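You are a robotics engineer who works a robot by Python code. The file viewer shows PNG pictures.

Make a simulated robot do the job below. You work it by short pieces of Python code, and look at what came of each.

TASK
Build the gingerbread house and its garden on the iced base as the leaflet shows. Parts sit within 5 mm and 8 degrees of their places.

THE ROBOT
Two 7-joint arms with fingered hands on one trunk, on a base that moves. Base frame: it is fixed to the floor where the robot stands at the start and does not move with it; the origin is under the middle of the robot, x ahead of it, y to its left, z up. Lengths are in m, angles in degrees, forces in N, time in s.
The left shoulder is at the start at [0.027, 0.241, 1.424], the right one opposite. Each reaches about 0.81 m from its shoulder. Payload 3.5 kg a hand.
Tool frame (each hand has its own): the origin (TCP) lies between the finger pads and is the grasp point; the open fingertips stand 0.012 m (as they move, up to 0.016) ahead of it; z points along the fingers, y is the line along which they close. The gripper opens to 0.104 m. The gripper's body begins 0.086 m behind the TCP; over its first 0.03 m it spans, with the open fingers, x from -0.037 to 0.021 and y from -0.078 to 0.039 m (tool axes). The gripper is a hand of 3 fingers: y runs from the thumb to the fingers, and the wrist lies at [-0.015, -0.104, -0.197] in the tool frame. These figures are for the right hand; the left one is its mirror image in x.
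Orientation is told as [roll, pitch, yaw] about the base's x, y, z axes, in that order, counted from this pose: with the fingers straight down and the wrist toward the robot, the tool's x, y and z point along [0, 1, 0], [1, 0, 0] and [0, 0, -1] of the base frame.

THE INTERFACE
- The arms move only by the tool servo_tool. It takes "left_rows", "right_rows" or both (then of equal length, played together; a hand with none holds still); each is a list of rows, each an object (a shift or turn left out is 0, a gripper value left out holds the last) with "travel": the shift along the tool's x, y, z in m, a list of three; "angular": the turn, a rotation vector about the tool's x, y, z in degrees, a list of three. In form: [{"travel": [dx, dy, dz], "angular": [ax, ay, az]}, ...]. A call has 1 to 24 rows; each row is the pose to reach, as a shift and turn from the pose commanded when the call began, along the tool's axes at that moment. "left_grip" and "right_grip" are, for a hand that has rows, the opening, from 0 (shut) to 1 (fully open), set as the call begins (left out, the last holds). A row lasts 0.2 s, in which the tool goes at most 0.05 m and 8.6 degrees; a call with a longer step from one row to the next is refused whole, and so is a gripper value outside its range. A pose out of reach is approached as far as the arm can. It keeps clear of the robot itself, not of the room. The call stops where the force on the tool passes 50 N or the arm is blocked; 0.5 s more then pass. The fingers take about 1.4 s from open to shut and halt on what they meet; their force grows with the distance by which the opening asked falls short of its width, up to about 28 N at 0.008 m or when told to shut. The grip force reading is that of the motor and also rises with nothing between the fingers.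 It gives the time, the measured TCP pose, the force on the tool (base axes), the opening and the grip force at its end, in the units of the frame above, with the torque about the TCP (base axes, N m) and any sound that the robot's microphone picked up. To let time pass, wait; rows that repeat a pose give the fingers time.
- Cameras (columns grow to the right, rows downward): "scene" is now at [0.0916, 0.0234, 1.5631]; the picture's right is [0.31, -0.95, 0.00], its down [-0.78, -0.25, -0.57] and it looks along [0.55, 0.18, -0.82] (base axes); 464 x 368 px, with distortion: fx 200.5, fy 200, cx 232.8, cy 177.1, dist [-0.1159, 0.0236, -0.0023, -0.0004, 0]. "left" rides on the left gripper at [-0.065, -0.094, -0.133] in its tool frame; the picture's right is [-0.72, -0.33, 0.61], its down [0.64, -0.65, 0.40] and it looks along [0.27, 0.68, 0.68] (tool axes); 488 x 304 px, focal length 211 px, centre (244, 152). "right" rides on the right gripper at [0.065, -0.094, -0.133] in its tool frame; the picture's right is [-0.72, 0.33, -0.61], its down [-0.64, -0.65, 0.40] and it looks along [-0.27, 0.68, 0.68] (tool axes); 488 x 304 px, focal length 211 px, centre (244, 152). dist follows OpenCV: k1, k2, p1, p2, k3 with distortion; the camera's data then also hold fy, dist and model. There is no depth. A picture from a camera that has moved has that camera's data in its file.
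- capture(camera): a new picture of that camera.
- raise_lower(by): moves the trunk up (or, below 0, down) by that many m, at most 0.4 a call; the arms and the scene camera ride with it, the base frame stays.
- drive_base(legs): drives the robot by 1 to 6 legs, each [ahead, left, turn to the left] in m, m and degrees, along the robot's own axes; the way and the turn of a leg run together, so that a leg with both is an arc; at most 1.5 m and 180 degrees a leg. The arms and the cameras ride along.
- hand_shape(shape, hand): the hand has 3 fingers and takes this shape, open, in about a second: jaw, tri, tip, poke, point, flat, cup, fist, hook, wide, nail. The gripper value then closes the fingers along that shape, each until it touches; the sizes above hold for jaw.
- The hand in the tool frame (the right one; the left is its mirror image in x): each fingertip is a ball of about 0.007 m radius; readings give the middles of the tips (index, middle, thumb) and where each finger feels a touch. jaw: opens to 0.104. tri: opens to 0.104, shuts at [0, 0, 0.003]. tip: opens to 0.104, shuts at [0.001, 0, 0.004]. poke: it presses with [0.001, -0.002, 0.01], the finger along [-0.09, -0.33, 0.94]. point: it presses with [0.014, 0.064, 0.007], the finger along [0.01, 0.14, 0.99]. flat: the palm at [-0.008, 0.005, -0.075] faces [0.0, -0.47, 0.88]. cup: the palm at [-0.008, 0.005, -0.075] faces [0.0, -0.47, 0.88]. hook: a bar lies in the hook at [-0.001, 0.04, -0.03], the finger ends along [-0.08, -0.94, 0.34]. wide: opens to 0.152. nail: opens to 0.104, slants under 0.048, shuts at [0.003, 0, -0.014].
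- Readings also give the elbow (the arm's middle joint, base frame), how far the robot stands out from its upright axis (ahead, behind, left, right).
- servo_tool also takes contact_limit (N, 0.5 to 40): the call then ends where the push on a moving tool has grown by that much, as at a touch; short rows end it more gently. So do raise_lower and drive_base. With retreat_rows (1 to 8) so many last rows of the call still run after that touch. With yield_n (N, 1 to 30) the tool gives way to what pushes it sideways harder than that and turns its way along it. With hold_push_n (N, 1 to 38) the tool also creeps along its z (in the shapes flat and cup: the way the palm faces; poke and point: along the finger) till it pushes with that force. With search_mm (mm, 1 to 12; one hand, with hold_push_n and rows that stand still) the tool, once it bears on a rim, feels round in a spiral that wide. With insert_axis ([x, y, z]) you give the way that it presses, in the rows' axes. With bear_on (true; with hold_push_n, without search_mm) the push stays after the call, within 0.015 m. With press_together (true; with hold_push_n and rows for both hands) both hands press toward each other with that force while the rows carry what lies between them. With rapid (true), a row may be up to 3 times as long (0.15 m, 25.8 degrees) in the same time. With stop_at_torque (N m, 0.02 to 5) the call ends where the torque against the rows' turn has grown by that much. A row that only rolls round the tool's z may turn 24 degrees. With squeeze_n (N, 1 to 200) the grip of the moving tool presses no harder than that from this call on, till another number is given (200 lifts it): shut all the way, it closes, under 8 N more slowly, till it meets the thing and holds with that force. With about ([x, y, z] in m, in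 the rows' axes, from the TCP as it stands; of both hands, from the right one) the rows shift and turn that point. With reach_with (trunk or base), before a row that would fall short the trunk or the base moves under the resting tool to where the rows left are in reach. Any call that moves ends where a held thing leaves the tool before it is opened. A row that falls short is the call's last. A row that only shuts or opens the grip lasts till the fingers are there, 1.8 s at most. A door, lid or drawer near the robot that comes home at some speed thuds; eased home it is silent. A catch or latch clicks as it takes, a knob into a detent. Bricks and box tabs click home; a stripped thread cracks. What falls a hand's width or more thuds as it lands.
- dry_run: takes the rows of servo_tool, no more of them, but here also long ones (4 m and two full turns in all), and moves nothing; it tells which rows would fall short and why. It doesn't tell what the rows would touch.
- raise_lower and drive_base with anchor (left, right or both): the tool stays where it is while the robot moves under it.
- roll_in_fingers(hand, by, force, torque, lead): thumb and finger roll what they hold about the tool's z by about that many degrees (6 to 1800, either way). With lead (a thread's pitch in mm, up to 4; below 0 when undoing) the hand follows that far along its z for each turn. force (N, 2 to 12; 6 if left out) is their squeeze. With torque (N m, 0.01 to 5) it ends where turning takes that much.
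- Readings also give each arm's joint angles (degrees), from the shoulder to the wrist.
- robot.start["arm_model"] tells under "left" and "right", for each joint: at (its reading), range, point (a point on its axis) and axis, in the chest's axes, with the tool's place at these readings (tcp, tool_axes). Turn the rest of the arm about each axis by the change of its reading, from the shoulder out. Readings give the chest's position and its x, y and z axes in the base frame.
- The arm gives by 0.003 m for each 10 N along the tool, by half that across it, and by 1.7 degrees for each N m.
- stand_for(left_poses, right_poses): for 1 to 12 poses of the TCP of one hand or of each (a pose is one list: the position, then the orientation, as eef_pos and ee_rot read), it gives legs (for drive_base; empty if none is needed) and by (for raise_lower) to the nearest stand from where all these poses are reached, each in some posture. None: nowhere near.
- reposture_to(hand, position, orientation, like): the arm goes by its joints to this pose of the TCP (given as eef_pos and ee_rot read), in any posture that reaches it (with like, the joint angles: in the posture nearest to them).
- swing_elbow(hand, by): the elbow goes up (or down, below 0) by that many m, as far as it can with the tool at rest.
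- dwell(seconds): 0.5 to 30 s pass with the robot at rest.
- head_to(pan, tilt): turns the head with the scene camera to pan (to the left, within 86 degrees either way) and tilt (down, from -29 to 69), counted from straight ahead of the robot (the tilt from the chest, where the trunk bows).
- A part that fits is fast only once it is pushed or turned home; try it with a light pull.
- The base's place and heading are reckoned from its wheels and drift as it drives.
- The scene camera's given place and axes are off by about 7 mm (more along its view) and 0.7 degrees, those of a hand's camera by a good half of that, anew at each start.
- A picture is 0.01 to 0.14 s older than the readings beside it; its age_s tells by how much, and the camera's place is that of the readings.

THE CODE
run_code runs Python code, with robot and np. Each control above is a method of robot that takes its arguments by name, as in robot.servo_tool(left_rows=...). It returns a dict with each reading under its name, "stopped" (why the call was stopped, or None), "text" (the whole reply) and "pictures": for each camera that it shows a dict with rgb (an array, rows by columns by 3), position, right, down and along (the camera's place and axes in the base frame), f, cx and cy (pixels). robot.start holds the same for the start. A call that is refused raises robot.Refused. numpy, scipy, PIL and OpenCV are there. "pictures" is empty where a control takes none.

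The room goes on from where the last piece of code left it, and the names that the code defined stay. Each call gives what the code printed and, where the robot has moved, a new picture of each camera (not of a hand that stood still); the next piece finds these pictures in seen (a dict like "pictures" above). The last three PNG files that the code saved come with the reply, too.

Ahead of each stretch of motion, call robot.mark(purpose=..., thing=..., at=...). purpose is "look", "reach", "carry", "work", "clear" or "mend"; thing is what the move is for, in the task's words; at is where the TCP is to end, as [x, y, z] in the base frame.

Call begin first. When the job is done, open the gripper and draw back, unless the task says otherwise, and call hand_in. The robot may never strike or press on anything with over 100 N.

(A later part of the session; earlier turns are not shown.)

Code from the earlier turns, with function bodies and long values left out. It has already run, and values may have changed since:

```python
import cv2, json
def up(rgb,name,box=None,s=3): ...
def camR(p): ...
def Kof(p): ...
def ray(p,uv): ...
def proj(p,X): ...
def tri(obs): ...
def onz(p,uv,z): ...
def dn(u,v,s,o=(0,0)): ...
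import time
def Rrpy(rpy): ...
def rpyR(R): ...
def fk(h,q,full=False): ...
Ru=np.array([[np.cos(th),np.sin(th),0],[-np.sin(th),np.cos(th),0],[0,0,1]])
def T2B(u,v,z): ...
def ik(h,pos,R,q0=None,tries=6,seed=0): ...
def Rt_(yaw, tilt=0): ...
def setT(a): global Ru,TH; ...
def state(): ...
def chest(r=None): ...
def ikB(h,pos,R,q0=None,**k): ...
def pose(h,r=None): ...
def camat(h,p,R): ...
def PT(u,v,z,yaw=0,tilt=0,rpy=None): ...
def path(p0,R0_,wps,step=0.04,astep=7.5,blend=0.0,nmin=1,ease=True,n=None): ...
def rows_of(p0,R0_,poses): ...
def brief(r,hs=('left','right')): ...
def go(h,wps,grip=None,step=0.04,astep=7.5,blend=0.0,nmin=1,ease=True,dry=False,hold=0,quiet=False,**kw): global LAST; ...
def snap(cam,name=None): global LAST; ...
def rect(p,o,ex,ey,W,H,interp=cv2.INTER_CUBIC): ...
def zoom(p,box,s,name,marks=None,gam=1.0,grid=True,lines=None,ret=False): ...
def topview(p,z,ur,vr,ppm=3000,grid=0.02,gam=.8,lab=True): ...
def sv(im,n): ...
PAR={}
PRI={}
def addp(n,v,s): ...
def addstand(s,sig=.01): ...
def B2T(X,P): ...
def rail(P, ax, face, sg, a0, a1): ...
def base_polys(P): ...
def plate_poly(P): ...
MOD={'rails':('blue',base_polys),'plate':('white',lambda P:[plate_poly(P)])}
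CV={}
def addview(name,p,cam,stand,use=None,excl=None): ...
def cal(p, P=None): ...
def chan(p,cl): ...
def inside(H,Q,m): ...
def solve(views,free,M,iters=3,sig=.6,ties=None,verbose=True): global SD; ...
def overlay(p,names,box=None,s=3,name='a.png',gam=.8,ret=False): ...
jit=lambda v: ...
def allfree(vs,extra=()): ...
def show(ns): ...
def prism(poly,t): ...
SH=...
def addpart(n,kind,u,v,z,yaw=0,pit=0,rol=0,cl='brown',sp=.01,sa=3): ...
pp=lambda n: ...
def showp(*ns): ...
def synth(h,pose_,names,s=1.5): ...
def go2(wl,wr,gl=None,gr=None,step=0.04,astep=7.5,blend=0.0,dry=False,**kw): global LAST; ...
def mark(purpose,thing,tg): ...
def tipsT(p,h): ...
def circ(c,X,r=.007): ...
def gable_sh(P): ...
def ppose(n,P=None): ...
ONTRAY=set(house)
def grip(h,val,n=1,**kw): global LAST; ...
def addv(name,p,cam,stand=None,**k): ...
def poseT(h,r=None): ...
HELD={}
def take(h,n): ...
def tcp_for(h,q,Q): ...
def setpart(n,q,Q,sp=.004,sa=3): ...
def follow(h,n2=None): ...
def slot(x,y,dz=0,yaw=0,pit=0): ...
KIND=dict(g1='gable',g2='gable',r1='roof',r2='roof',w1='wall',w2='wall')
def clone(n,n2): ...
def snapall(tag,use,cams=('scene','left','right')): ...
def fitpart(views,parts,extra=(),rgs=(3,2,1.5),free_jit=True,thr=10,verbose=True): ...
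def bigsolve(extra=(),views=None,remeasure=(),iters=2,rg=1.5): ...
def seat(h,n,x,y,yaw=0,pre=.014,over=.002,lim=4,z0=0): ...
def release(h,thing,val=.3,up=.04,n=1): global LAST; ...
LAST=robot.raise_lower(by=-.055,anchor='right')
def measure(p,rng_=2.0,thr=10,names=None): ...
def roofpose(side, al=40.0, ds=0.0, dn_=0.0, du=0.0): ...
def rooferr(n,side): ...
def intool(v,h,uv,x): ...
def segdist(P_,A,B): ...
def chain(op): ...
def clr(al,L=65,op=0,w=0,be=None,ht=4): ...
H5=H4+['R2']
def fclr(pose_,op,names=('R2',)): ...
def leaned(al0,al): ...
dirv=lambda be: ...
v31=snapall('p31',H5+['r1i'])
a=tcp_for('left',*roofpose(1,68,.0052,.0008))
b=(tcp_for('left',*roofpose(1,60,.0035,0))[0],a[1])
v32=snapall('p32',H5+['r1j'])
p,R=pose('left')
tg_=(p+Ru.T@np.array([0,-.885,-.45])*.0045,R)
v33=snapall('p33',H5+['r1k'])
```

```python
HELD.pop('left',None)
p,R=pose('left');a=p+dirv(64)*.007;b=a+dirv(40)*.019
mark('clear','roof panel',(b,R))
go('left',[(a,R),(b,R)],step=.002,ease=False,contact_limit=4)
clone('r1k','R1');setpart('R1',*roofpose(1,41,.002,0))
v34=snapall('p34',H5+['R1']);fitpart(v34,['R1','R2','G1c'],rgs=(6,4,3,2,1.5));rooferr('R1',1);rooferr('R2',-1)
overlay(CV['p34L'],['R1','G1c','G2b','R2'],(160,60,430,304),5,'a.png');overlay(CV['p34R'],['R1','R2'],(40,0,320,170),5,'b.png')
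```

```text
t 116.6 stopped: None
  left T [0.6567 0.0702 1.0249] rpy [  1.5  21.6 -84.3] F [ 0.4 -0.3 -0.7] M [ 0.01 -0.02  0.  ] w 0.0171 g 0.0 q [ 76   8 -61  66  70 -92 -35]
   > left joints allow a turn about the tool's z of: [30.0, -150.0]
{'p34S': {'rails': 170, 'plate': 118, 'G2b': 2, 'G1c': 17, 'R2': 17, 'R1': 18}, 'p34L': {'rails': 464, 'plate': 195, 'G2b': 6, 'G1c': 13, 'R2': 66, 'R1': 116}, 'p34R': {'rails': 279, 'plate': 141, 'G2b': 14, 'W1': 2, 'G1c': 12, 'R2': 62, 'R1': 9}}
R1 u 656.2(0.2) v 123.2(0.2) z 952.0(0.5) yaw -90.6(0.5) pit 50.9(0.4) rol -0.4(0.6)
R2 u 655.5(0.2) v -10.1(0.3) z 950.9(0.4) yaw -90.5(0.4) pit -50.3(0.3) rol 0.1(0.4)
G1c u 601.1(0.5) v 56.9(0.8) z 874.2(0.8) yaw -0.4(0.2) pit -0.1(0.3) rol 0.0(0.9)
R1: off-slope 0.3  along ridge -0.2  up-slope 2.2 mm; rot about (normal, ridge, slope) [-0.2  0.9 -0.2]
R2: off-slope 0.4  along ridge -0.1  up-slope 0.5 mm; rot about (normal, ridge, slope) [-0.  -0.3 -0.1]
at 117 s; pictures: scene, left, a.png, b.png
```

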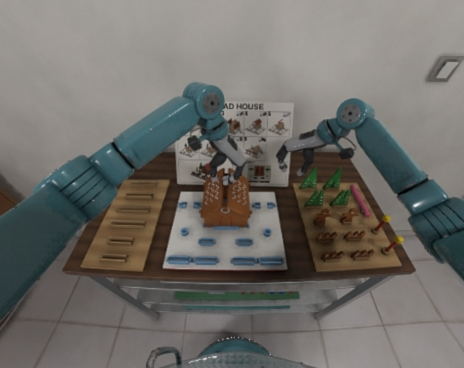

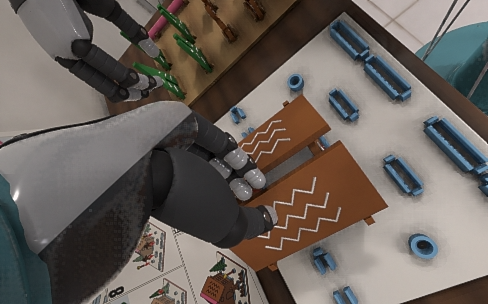

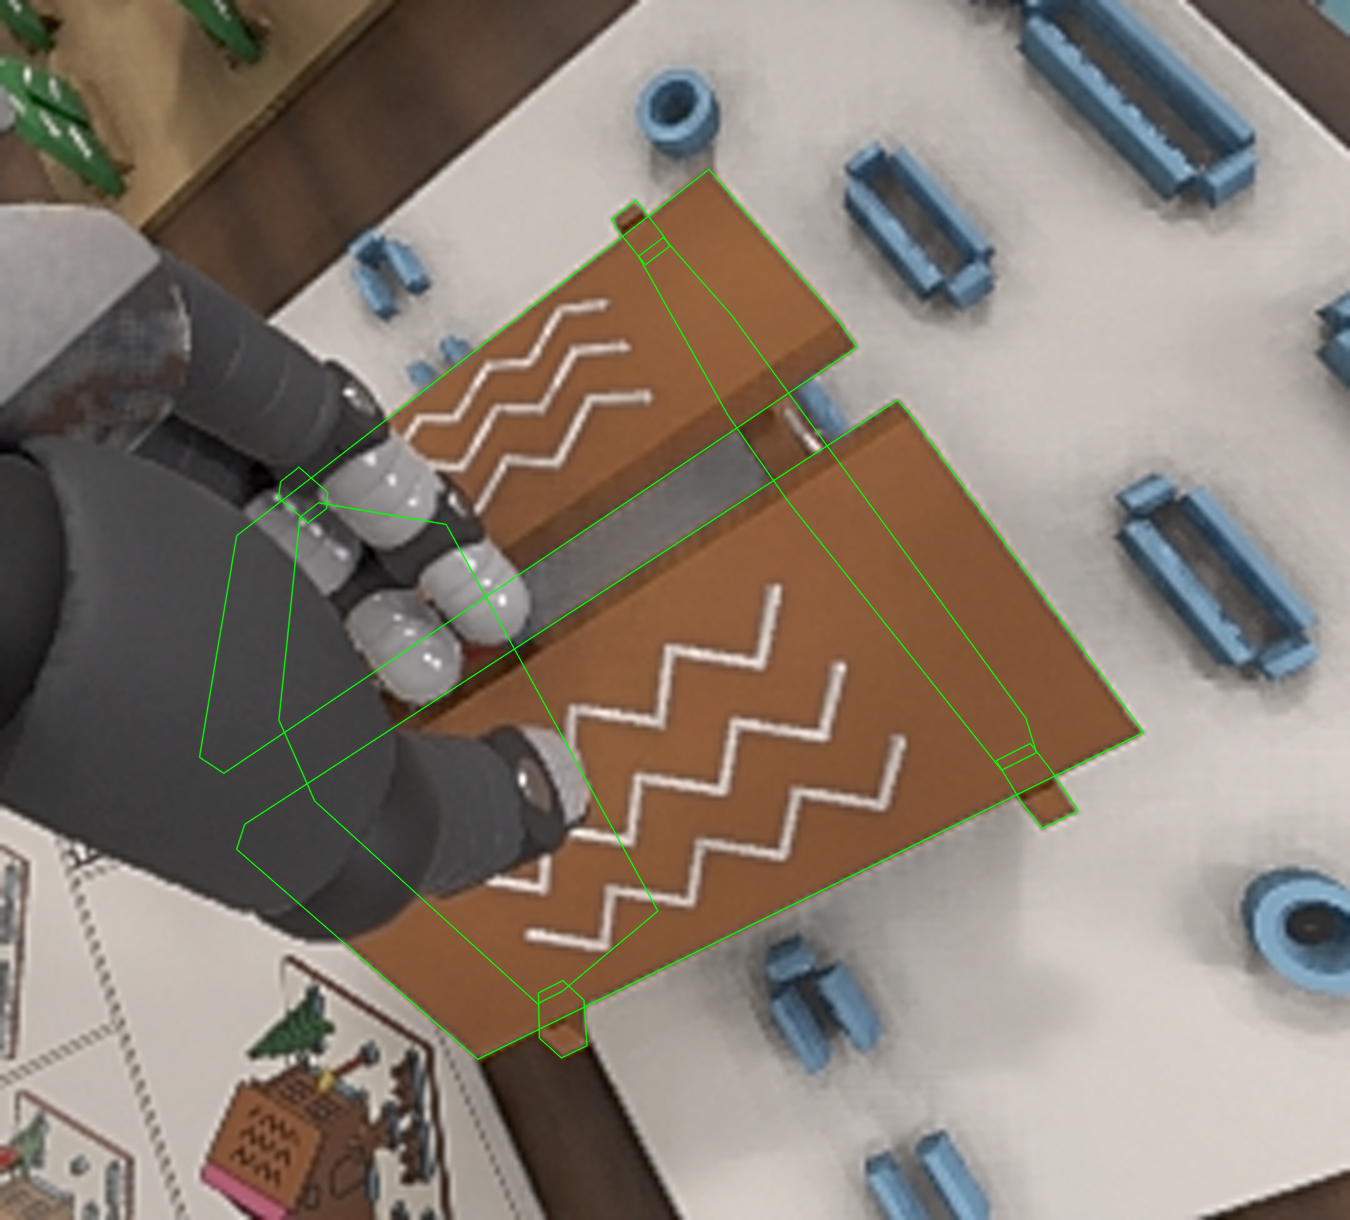

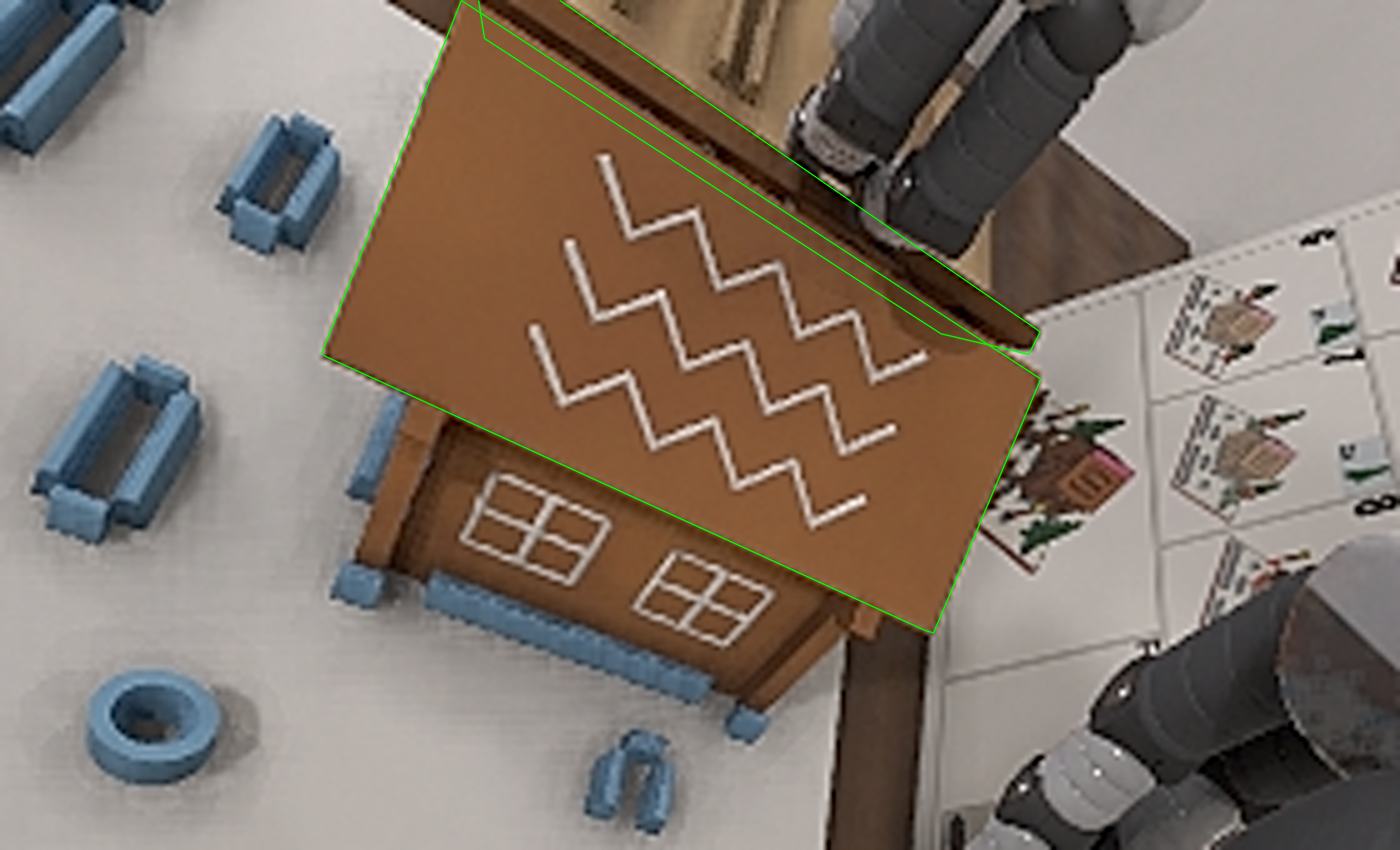

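```python
zoom(CV['p1R'],(150,25,300,200),8,'a.png',gam=.7)
sv(np.hstack([zoom(CV['p0L'],(262,0,462,120),5,'',gam=.7,ret=True),zoom(CV['p24S'],(290,155,420,275),5,'',gam=.7,ret=True)]),'b.png')
zoom(CV['p14L'],(165,25,305,150),10,'c.png',gam=.7)
```

```text
at 117 s; pictures: a.png, b.png, c.png
```

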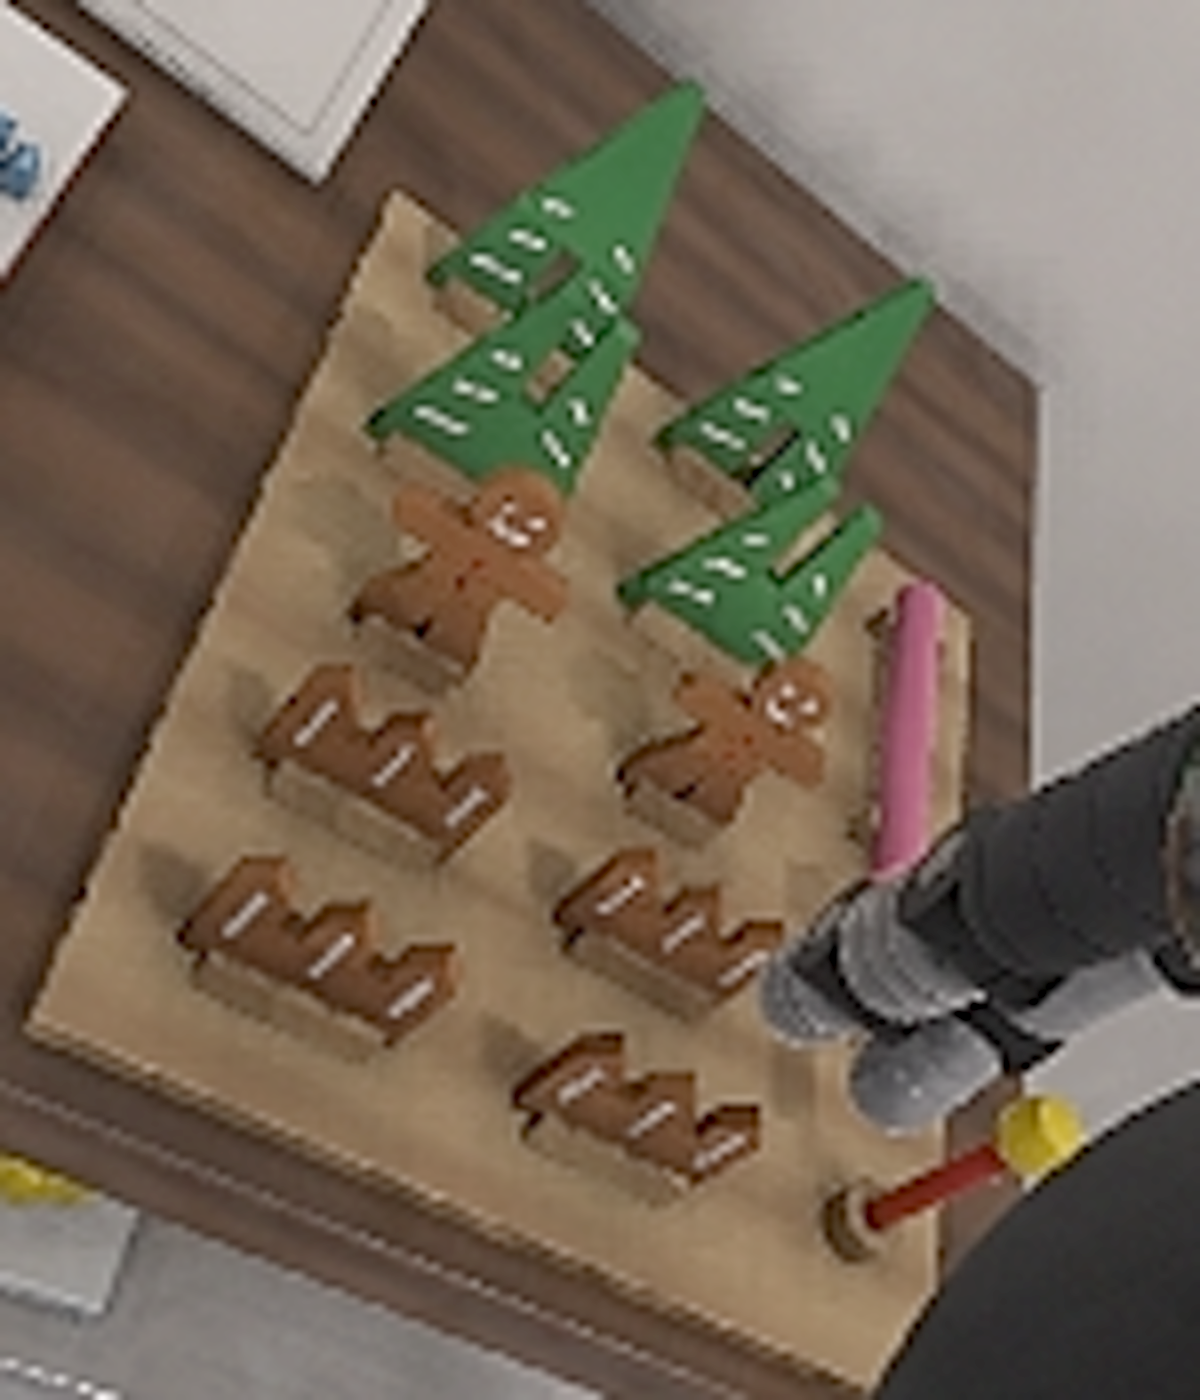

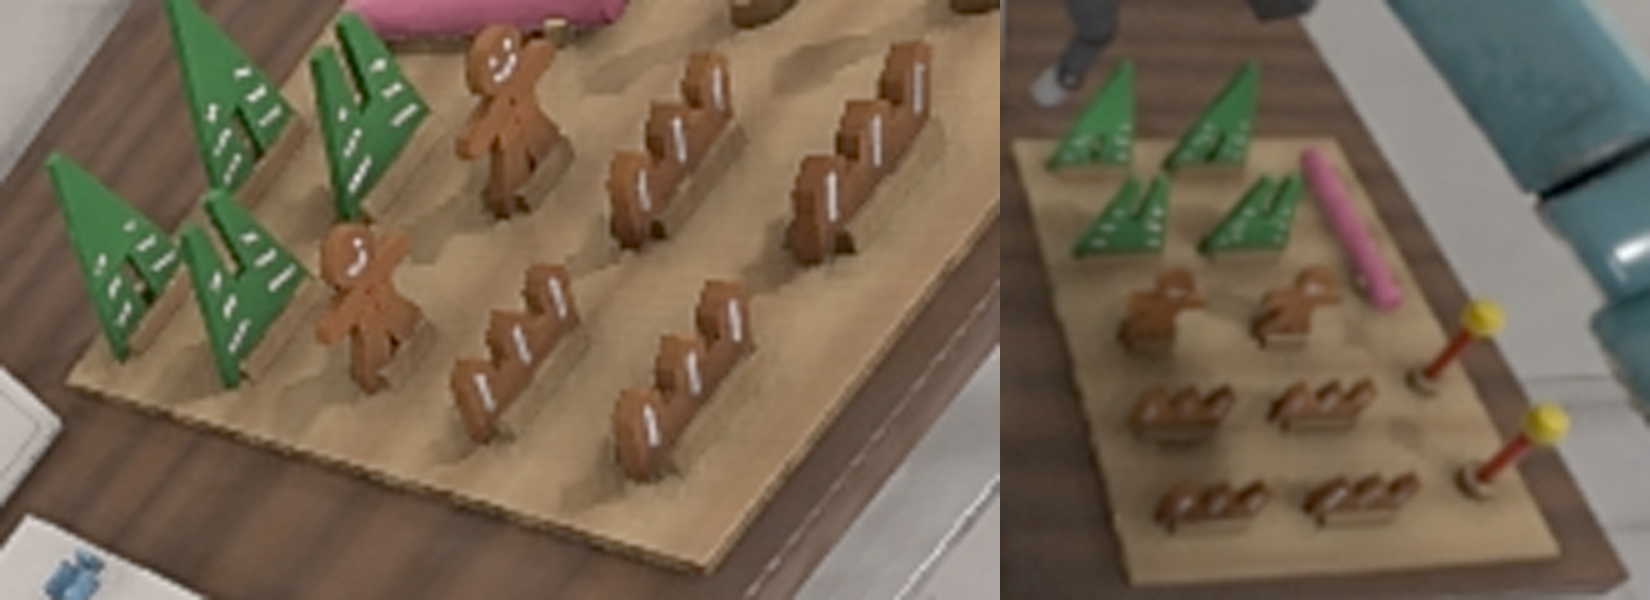

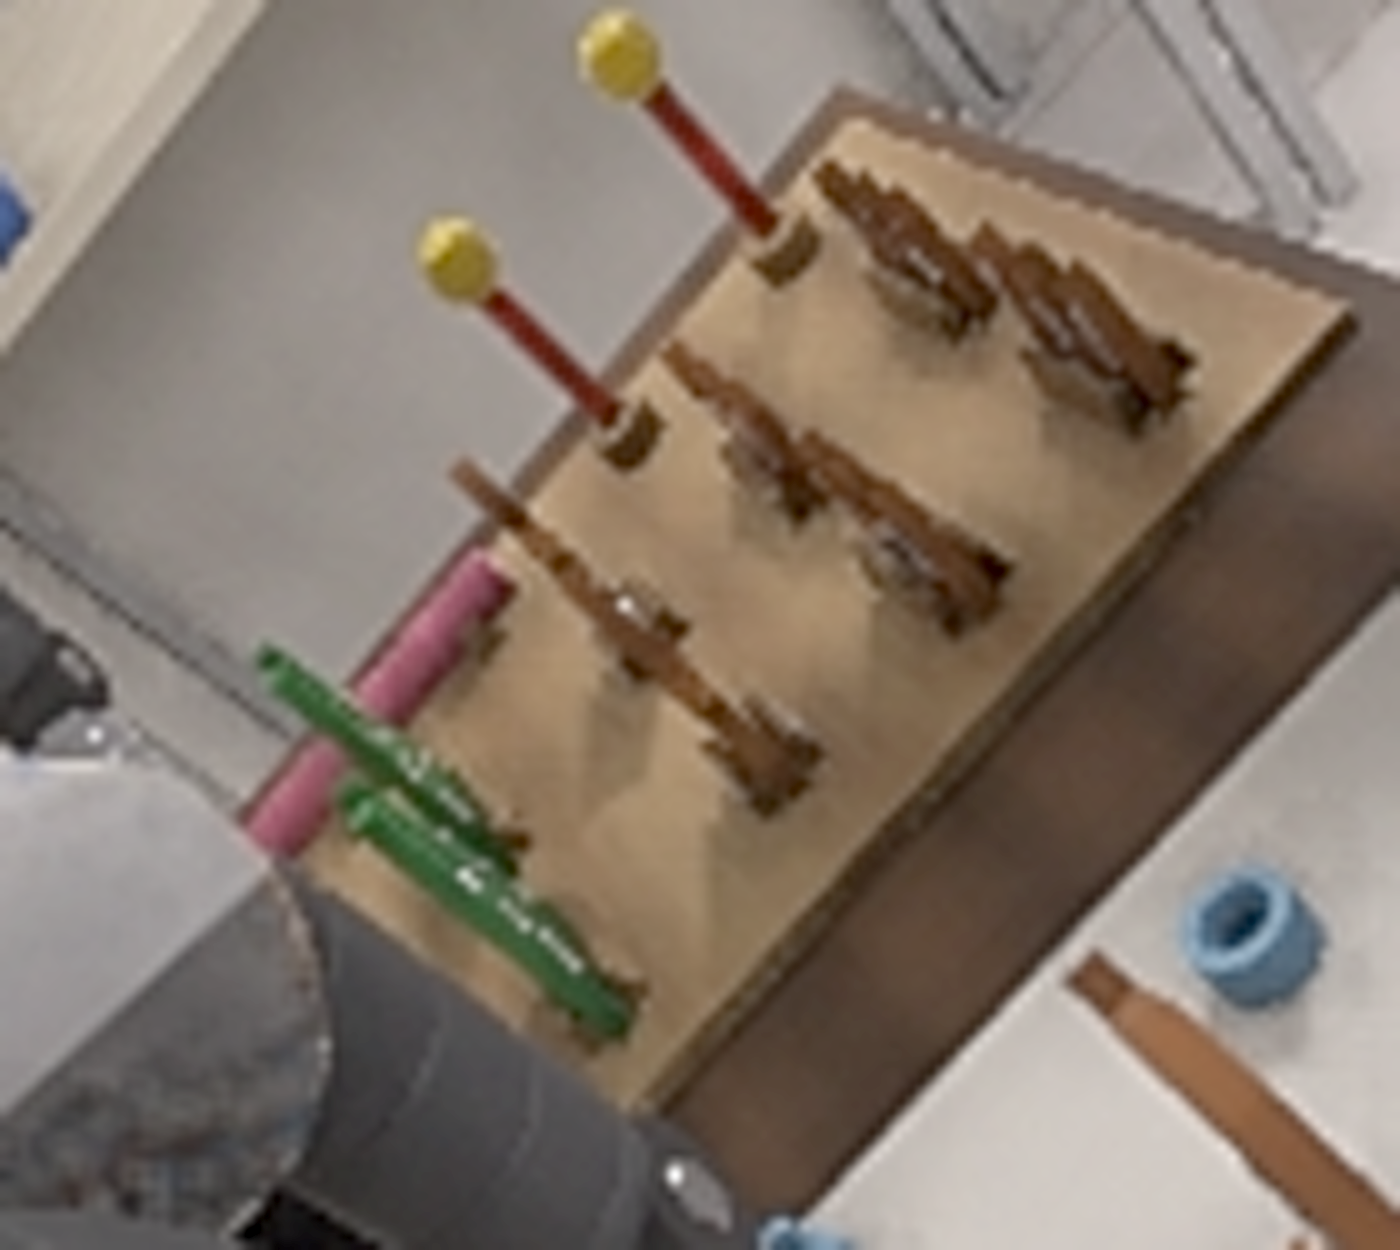

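```python
C={v:cal(CV[v]) for v in('p1R','p0L','p24S','p14L','p0R')}
a=lambda u,v:(C['p1R'],dn(u,v,8,(150,25)));b=lambda u,v:(C['p0L'],dn(u,v,5,(262,0)));s=lambda u,v:(C['p24S'],dn(u-1000,v,5,(290,155)));l=lambda u,v:(C['p14L'],dn(u,v,10,(165,25)));e=lambda u,v:(C['p0R'],dn(u,v,3))
for n,ob in dict(U1top=[a(693,87),b(55,157),s(1127,64)],U2top=[a(922,285),s(1252,64),e(722,256)],
 L1topL=[b(188,230),s(1131,178)],L1topR=[a(628,325),b(215,193),s(1164,177)],L2topL=[a(825,487),b(320,51),s(1268,176)],L2topR=[a(872,512),b(348,17),s(1297,177)],
 L1botL=[a(370,430),b(228,383),s(1078,252)],L2botL=[a(622,597),b(345,217),s(1204,251)],U1botL=[a(430,277),b(122,358),s(1052,166)],U2botL=[a(657,440),s(1168,166)],
 m1head=[a(517,510),b(350,254),s(1177,285)],m2head=[a(793,697),b(495,56),s(1316,283)],m1armL=[a(397,500),b(325,325),s(1130,298)],m1armR=[a(560,605),b(402,240),s(1206,298)],
 f1midtip=[a(425,715),b(497,315)],f2midtip=[a(717,886),b(657,104)],f3midtip=[a(362,905),b(667,340)],f4midtip=[a(692,1072),b(848,102)],f3ltip=[a(284,858),b(622,395)],f3rtip=[a(454,945),b(712,283)],
 lamp1=[s(1484,318),l(457,258),e(757,474)],lamp2=[a(1040,1135),s(1546,423),l(620,55),e(749,545)],lamp2b=[a(865,1215),s(1476,478),l(775,232)],
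 candyN=[s(1387,298),l(492,572),e(718,449)],candyF=[a(920,598),s(1311,158),e(733,351)]).items(): print(n,*tri(ob))
```

```text
U1top [ 0.7592 -0.24    0.9746] [array([ 0.3, -0.1]), array([-0.2,  0.3]), array([0. , 0.2])]
U2top [ 0.7618 -0.3299  0.9719] [array([0., 0.]), array([-0.2,  0.2]), array([ 0.3, -0.2])]
L1topL [ 0.6811 -0.2297  0.9476] [array([-0.7,  0.7]), array([0.6, 0.2])]
L1topR [ 0.6808 -0.2495  0.9483] [array([0.1, 0.1]), array([-0.5,  0.1]), array([0.1, 0.2])]
L2topL [ 0.685  -0.324   0.9435] [array([ 0.4, -0.3]), array([-0.3,  0.9]), array([0.3, 0.2])]
L2topR [ 0.6791 -0.3379  0.9486] [array([0.2, 0.2]), array([-0.4, -0.2]), array([-0.1,  0.2])]
L1botL [ 0.6825 -0.212   0.8701] [array([ 0.7, -0.5]), array([0.7, 0.2]), array([-0.4,  0.1])]
L2botL [ 0.6784 -0.3005  0.8752] [array([ 0.9, -0.9]), array([1.1, 1.1]), array([-0.1, -0.2])]
U1botL [ 0.7615 -0.2117  0.8702] [array([ 0.6, -0.1]), array([ 0.1, -0.1]), array([-0.4,  0.3])]
U2botL [ 0.76   -0.3008  0.8713] [array([ 0.4, -0. ]), array([-0.2,  0.2])]
m1head [ 0.6089 -0.2401  0.9324] [array([ 0.2, -0.1]), array([-0.1,  0.1]), array([-0. ,  0.1])]
m2head [ 0.6088 -0.3295  0.9324] [array([ 0.1, -0.4]), array([0.5, 0.6]), array([ 0.2, -0.2])]
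m1armL [ 0.6099 -0.2168  0.9165] [array([ 1.4, -0.9]), array([-0.2,  1.5]), array([0.2, 0.5])]
m1armR [ 0.6137 -0.267   0.9099] [array([0.4, 0.1]), array([-0.3, -0.3]), array([-0.3,  0.3])]
f1midtip [ 0.553  -0.2402  0.9094] [array([ 0., -0.]), array([0. , 0.1])]
f2midtip [ 0.5513 -0.3279  0.9119] [array([ 0.2, -0.2]), array([0.2, 0.3])]
f3midtip [ 0.4931 -0.2397  0.9098] [array([ 0.2, -0.2]), array([0.2, 0.2])]
f4midtip [ 0.4954 -0.3313  0.9085] [array([ 0.2, -0.2]), array([0.2, 0.3])]
f3ltip [ 0.4961 -0.2207  0.9068] [array([-0.1,  0.1]), array([-0.1, -0.1])]
f3rtip [ 0.4937 -0.262   0.9103] [array([-0.2,  0.2]), array([-0.2, -0.2])]
lamp1 [ 0.5714 -0.417   0.9437] [array([ 0.3, -0. ]), array([0.2, 0.1]), array([-0.1, -0.2])]
lamp2 [ 0.5023 -0.4168  0.9437] [array([ 0.4, -0.1]), array([-0.,  0.]), array([0.2, 0.1]), array([-0.1, -0. ])]
lamp2b [ 0.5018 -0.4129  0.879 ] [array([ 0.2, -0.3]), array([0.2, 0. ]), array([0.3, 0.1])]
candyN [ 0.6304 -0.4145  0.8792] [array([0.3, 0.3]), array([-0. ,  0.1]), array([-0.1, -0.3])]
candyF [ 0.7581 -0.4111  0.8829] [array([-0.,  0.]), array([ 0.2, -0.3]), array([-0.4,  0.1])]
at 117 s; pictures: none, as the robot has not moved
```

```python
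def face(v,u,vc,w=.08,z0=.865,z1=.985,ppm=6000,gam=.7):
    c=cal(CV[v]);W=int(w*ppm);H=int((z1-z0)*ppm)
    im=rect(c,np.array([u,vc+w/2,z1]),np.array([0,-w,0]),np.array([0,0,z0-z1]),W,H);im=np.ascontiguousarray((255*(im/255.)**gam).astype(np.uint8));ov=im.copy()
    for z in np.arange(np.ceil((z0-PAR['tz'])*100),(z1-PAR['tz'])*100)/100:
        y=int((z1-PAR['tz']-z)*ppm);cv2.line(ov,(0,y),(W,y),(0,0,255),1);cv2.putText(ov,'%d'%round(z*1e3),(0,y-2),0,.45,(0,0,255),1)
    for x in np.arange(-4,5)/100:
        X=int((w/2-x)*ppm);cv2.line(ov,(X,0),(X,H),(0,0,255),1)
    return cv2.addWeighted(im,.6,ov,.4,0)
sv(np.vstack([np.hstack([face(v,u-.0035,-.24,ppm=5000) for u in(.761,.681,.611,.494)]) for v in('p1R','p0L')]),'a.png')
```

```text
at 117 s; pictures: a.png
```

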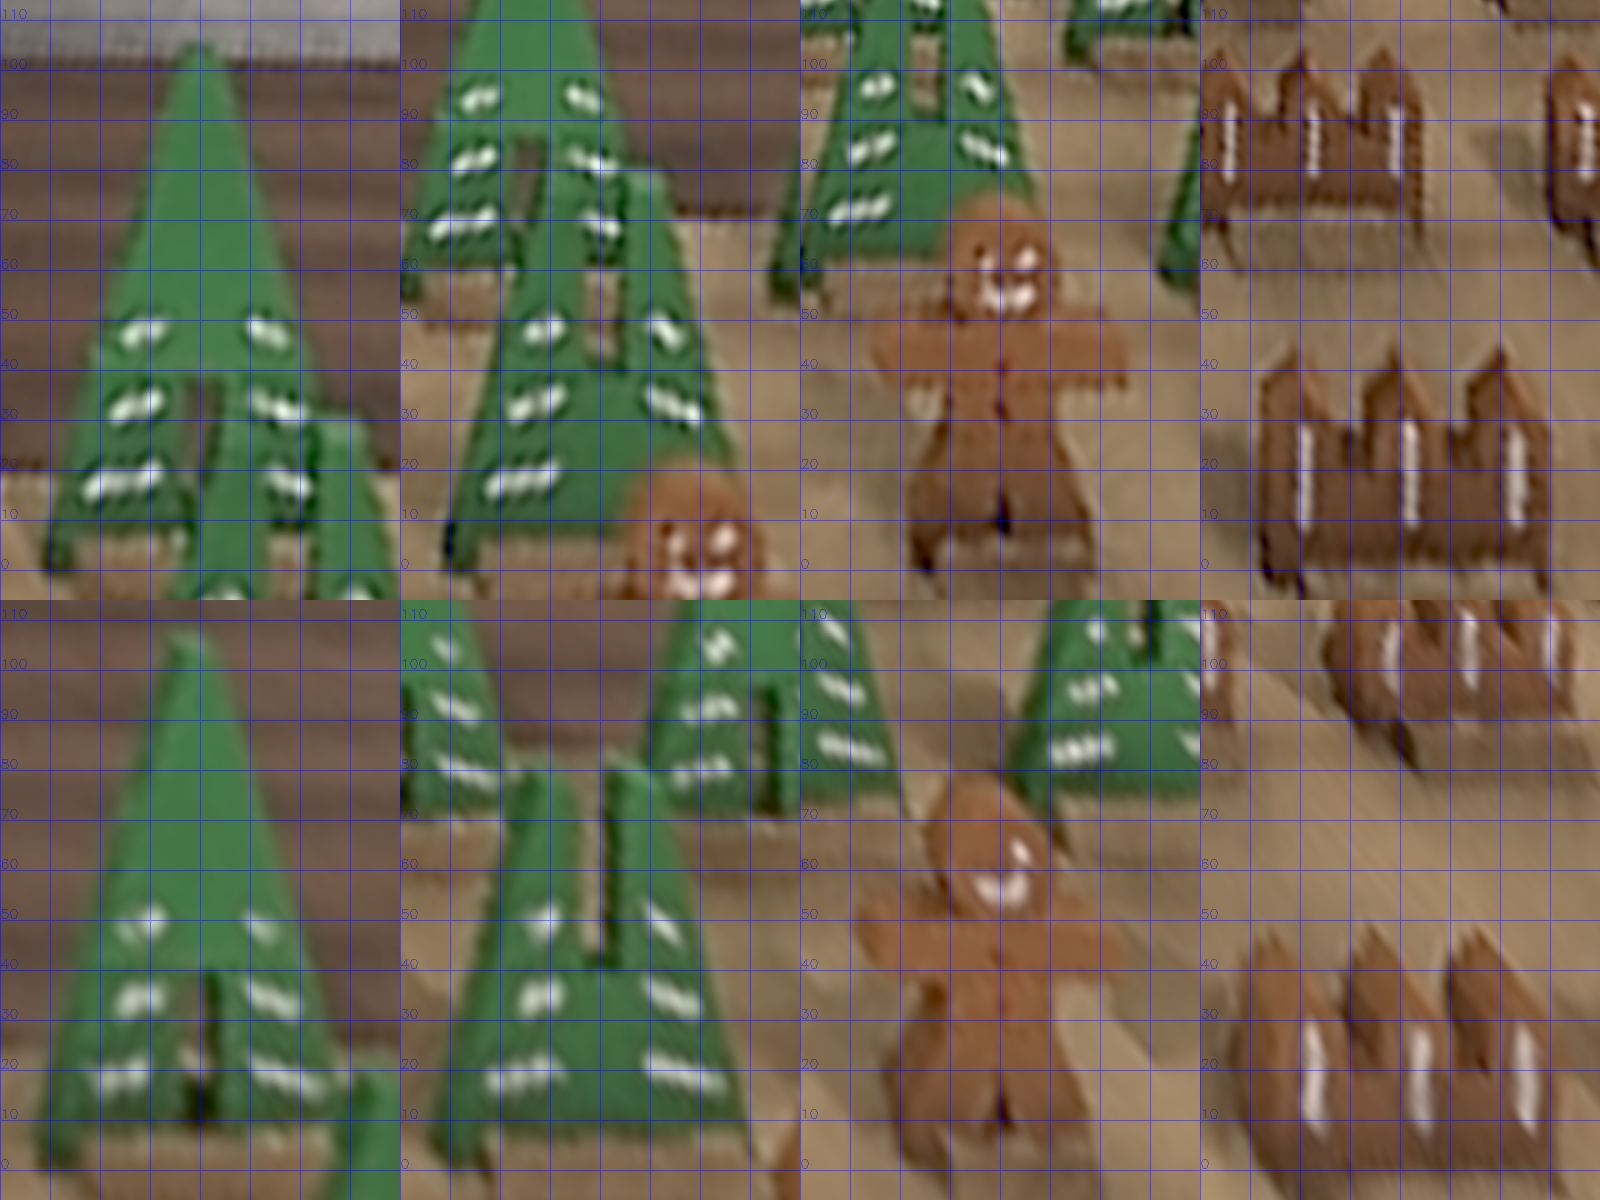

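```python
gshape=dict(tth=.007,uw=.032,uh=.104,ut=.002,usw=.0045,ush=.039,lw0=.032,lh=.077,lt=.012,lsw=.0045,lsh=.039,
 mth=.007,mw=.018,mb=.0105,mz1=.028,ma=.025,mz2=.037,mz3=.048,mhz=.060,mhr=.011,
 fth=.007,fw=.0275,fp=.0065,fs=.030,fh=.037,frh=.020,pr=.0042,lbz=.073,lbr=.011,cr=.0085,cl=.070)
for n,v in gshape.items(): addp(n,v,.001 if n.endswith('th') else .003)
def sh_upper(P):
    wz=P['uw']+(P['ut']-P['uw'])*P['ush']/P['uh'];t=P['tth']
    leg=np.array([(P['usw'],0),(P['uw'],0),(wz,P['ush']),(P['usw'],P['ush'])])
    return [prism([(-wz,P['ush']),(wz,P['ush']),(P['ut'],P['uh']),(-P['ut'],P['uh'])],t),prism(leg,t),prism(leg*[-1,1],t)]
def sh_lower(P):
    wz=P['lw0']+(P['lt']-P['lw0'])*P['lsh']/P['lh'];t=P['tth']
    pr=np.array([(P['lsw'],P['lsh']),(wz,P['lsh']),(P['lt'],P['lh']),(P['lsw'],P['lh'])])
    return [prism([(-P['lw0'],0),(P['lw0'],0),(wz,P['lsh']),(-wz,P['lsh'])],t),prism(pr,t),prism(pr*[-1,1],t)]
rectp=lambda y0,y1,z0,z1:[(y0,z0),(y1,z0),(y1,z1),(y0,z1)]
def sh_man(P):
    t=P['mth'];a=np.arange(14)*2*np.pi/14
    return [prism([(-P['mw'],0),(P['mw'],0),(P['mb'],P['mz1']),(-P['mb'],P['mz1'])],t),prism(rectp(-P['mb'],P['mb'],P['mz1'],P['mz3']),t),prism(rectp(-P['ma'],P['ma'],P['mz2'],P['mz3']),t),prism(np.c_[P['mhr']*np.cos(a),P['mhz']+P['mhr']*np.sin(a)],t)]
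def sh_fence(P):
    t=P['fth'];L=[prism(rectp(-P['fw'],P['fw'],0,P['frh']),t)]
    for c in(-1,0,1):
        y=c*(P['fw']-P['fp']);L.append(prism([(y-P['fp'],P['frh']),(y+P['fp'],P['frh']),(y+P['fp'],P['fs']),(y,P['fh']),(y-P['fp'],P['fs'])],t))
    return L
a12=np.arange(12)*np.pi/6
ico=np.array([[np.cos(e)*np.cos(t+k*.26),np.cos(e)*np.sin(t+k*.26),np.sin(e)] for k,e in enumerate(np.radians([-60,-30,0,30,60])) for t in a12]+[[0,0,1],[0,0,-1]])
SH.update(upper=sh_upper,lower=sh_lower,man=sh_man,fence=sh_fence,
 post=lambda P:[np.array([[P['pr']*np.cos(t),P['pr']*np.sin(t),z] for z in(0,P['lbz']) for t in a12])],
 ball=lambda P:[ico*P['lbr']+[0,0,P['lbz']]],
 candy=lambda P:[np.array([[P['cr']*np.cos(t),y,P['cr']*np.sin(t)] for y in(-P['cl'],P['cl']) for t in a12])])
_addpart=addpart
def addpart(n,kind,u,v,z,yaw=0,pit=0,rol=0,cl='brown',sp=.01,sa=3):
    _addpart(n,kind,u,v,z,yaw,pit,rol,cl,sp,sa);KIND[n]=kind
    if kind=='post':
        def f(P,n=n):
            p,R=ppose(n,P);return [V@R.T+p for V in SH['ball'](P)]
        MOD[n+'b']=('yellow',f)
gard=[]
for n,k,u,v,cl in [('u1','upper',.761,-.24,'green'),('u2','upper',.761,-.33,'green'),('l1','lower',.681,-.24,'green'),('l2','lower',.681,-.33,'green'),('m1','man',.611,-.24,'brown'),('m2','man',.611,-.33,'brown'),
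  ('f1','fence',.553,-.24,'brown'),('f2','fence',.553,-.33,'brown'),('f3','fence',.494,-.24,'brown'),('f4','fence',.494,-.33,'brown'),('a1','post',.571,-.415,'red'),('a2','post',.502,-.415,'red')]:
    addpart(n,k,u,v,0,cl=cl,sp=.004,sa=1.5);ONTRAY.add(n);PRI[n+'.z']=(0,.0002);gard.append(n)
    if k!='post': PRI[n+'.rol']=(0,.002)
addpart('c','candy',.695,-.413,.881,yaw=-90,cl='pink',sp=.006,sa=2);gard.append('c')
GM=gard+['a1b','a2b']
gv=['p0R','p1R','p0L','p1L','p4S','p24S','p12L','p14L','p15L','p20L','p30L']
for v in gv: CV[v]['use']=list(dict.fromkeys((CV[v]['use'] or ['rails','plate'])+GM))
fr=list(gshape)+sum([pp(n) for n in gard],[])
t=time.time()
for rg in(3,2,1.5):
    MG={v:measure(CV[v],rg,thr=8,names=GM) for v in gv};solve(gv,fr,MG,iters=2)
show(list(gshape));showp(*gard);print(time.time()-t)
overlay(CV['p1R'],GM,(150,25,300,200),8,'a.png');overlay(CV['p14L'],GM,(165,25,305,150),10,'c.png');overlay(CV['p24S'],GM,(290,155,420,275),10,'b.png')
```

```text
{'p0R': (194, 0.17), 'p1R': (176, 0.16), 'p0L': (197, 0.27), 'p1L': (89, 0.2), 'p4S': (103, 0.18), 'p24S': (123, 0.17), 'p12L': (128, 0.14), 'p14L': (94, 0.12), 'p15L': (97, 0.18), 'p20L': (123, 0.15), 'p30L': (154, 0.3)}
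{'p0R': (184, 0.14), 'p1R': (182, 0.16), 'p0L': (221, 0.23), 'p1L': (95, 0.2), 'p4S': (92, 0.19), 'p24S': (113, 0.19), 'p12L': (124, 0.15), 'p14L': (93, 0.12), 'p15L': (95, 0.15), 'p20L': (120, 0.16), 'p30L': (153, 0.3)}
{'p0R': (192, 0.13), 'p1R': (172, 0.15), 'p0L': (201, 0.22), 'p1L': (89, 0.18), 'p4S': (90, 0.2), 'p24S': (110, 0.18), 'p12L': (119, 0.14), 'p14L': (91, 0.11), 'p15L': (94, 0.17), 'p20L': (123, 0.16), 'p30L': (147, 0.29)}
tth 6.14(0.44), uw 32.71(0.61), uh 102.75(1.07), ut 3.15(0.57), usw 5.22(0.47), ush 38.25(1.14), lw0 31.93(0.55), lh 75.69(0.62), lt 11.61(0.62), lsw 5.42(0.41), lsh 37.12(1.03), mth 6.56(0.73), mw 18.37(1.74), mb 10.87(0.78), mz1 27.92(2.28), ma 23.87(0.54), mz2 36.56(0.95), mz3 45.43(1.07), mhz 59.95(0.78), mhr 10.63(0.51), fth 5.77(0.57), fw 27.57(0.47), fp 6.35(0.41), fs 31.70(1.12), fh 39.17(0.77), frh 18.84(2.07), pr 4.72(0.21), lbz 73.80(0.97), lbr 10.11(0.42), cr 7.81(0.22), cl 69.68(2.72)
u1 u 762.2(0.8) v -241.3(0.4) z 0.0(0.2) yaw -0.2(1.1) pit -0.6(0.8) rol -0.0(0.1)
u2 u 762.5(0.7) v -331.1(0.4) z 0.0(0.2) yaw 0.9(1.0) pit -0.8(0.6) rol -0.0(0.1)
l1 u 682.6(0.4) v -241.6(0.3) z 0.0(0.2) yaw -0.7(0.8) pit -0.3(0.5) rol 0.0(0.1)
l2 u 682.2(0.5) v -331.3(0.5) z 0.0(0.2) yaw -0.2(0.9) pit -0.3(0.6) rol 0.0(0.1)
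m1 u 612.5(1.2) v -241.2(0.5) z -0.0(0.2) yaw -0.2(1.3) pit -0.3(1.1) rol 0.0(0.1)
m2 u 611.9(1.4) v -331.7(0.8) z -0.0(0.2) yaw 0.3(1.4) pit 0.3(1.3) rol 0.0(0.1)
f1 u 552.0(0.7) v -241.9(0.5) z 0.0(0.2) yaw -0.3(1.0) pit -0.2(1.2) rol 0.0(0.1)
f2 u 552.9(0.9) v -331.9(0.8) z 0.0(0.2) yaw -0.1(1.2) pit -0.7(1.4) rol 0.0(0.1)
f3 u 492.1(0.9) v -242.0(0.5) z 0.0(0.2) yaw -0.7(1.0) pit -0.1(1.4) rol 0.0(0.1)
f4 u 493.3(1.0) v -332.0(0.8) z 0.0(0.2) yaw 0.1(1.4) pit -0.2(1.4) rol -0.0(0.1)
a1 u 572.3(0.7) v -416.7(1.2) z 0.0(0.2) yaw 0.0(1.5) pit 0.1(0.7) rol 0.2(1.3)
a2 u 502.4(0.6) v -416.7(1.1) z -0.0(0.2) yaw 0.0(1.5) pit 0.1(0.8) rol 0.3(1.2)
c u 696.3(3.2) v -413.3(0.8) z 881.5(0.6) yaw -89.9(1.1) pit 0.1(2.0) rol -0.2(0.8)
48.70410776138306
at 117 s; pictures: a.png, c.png, b.png
```

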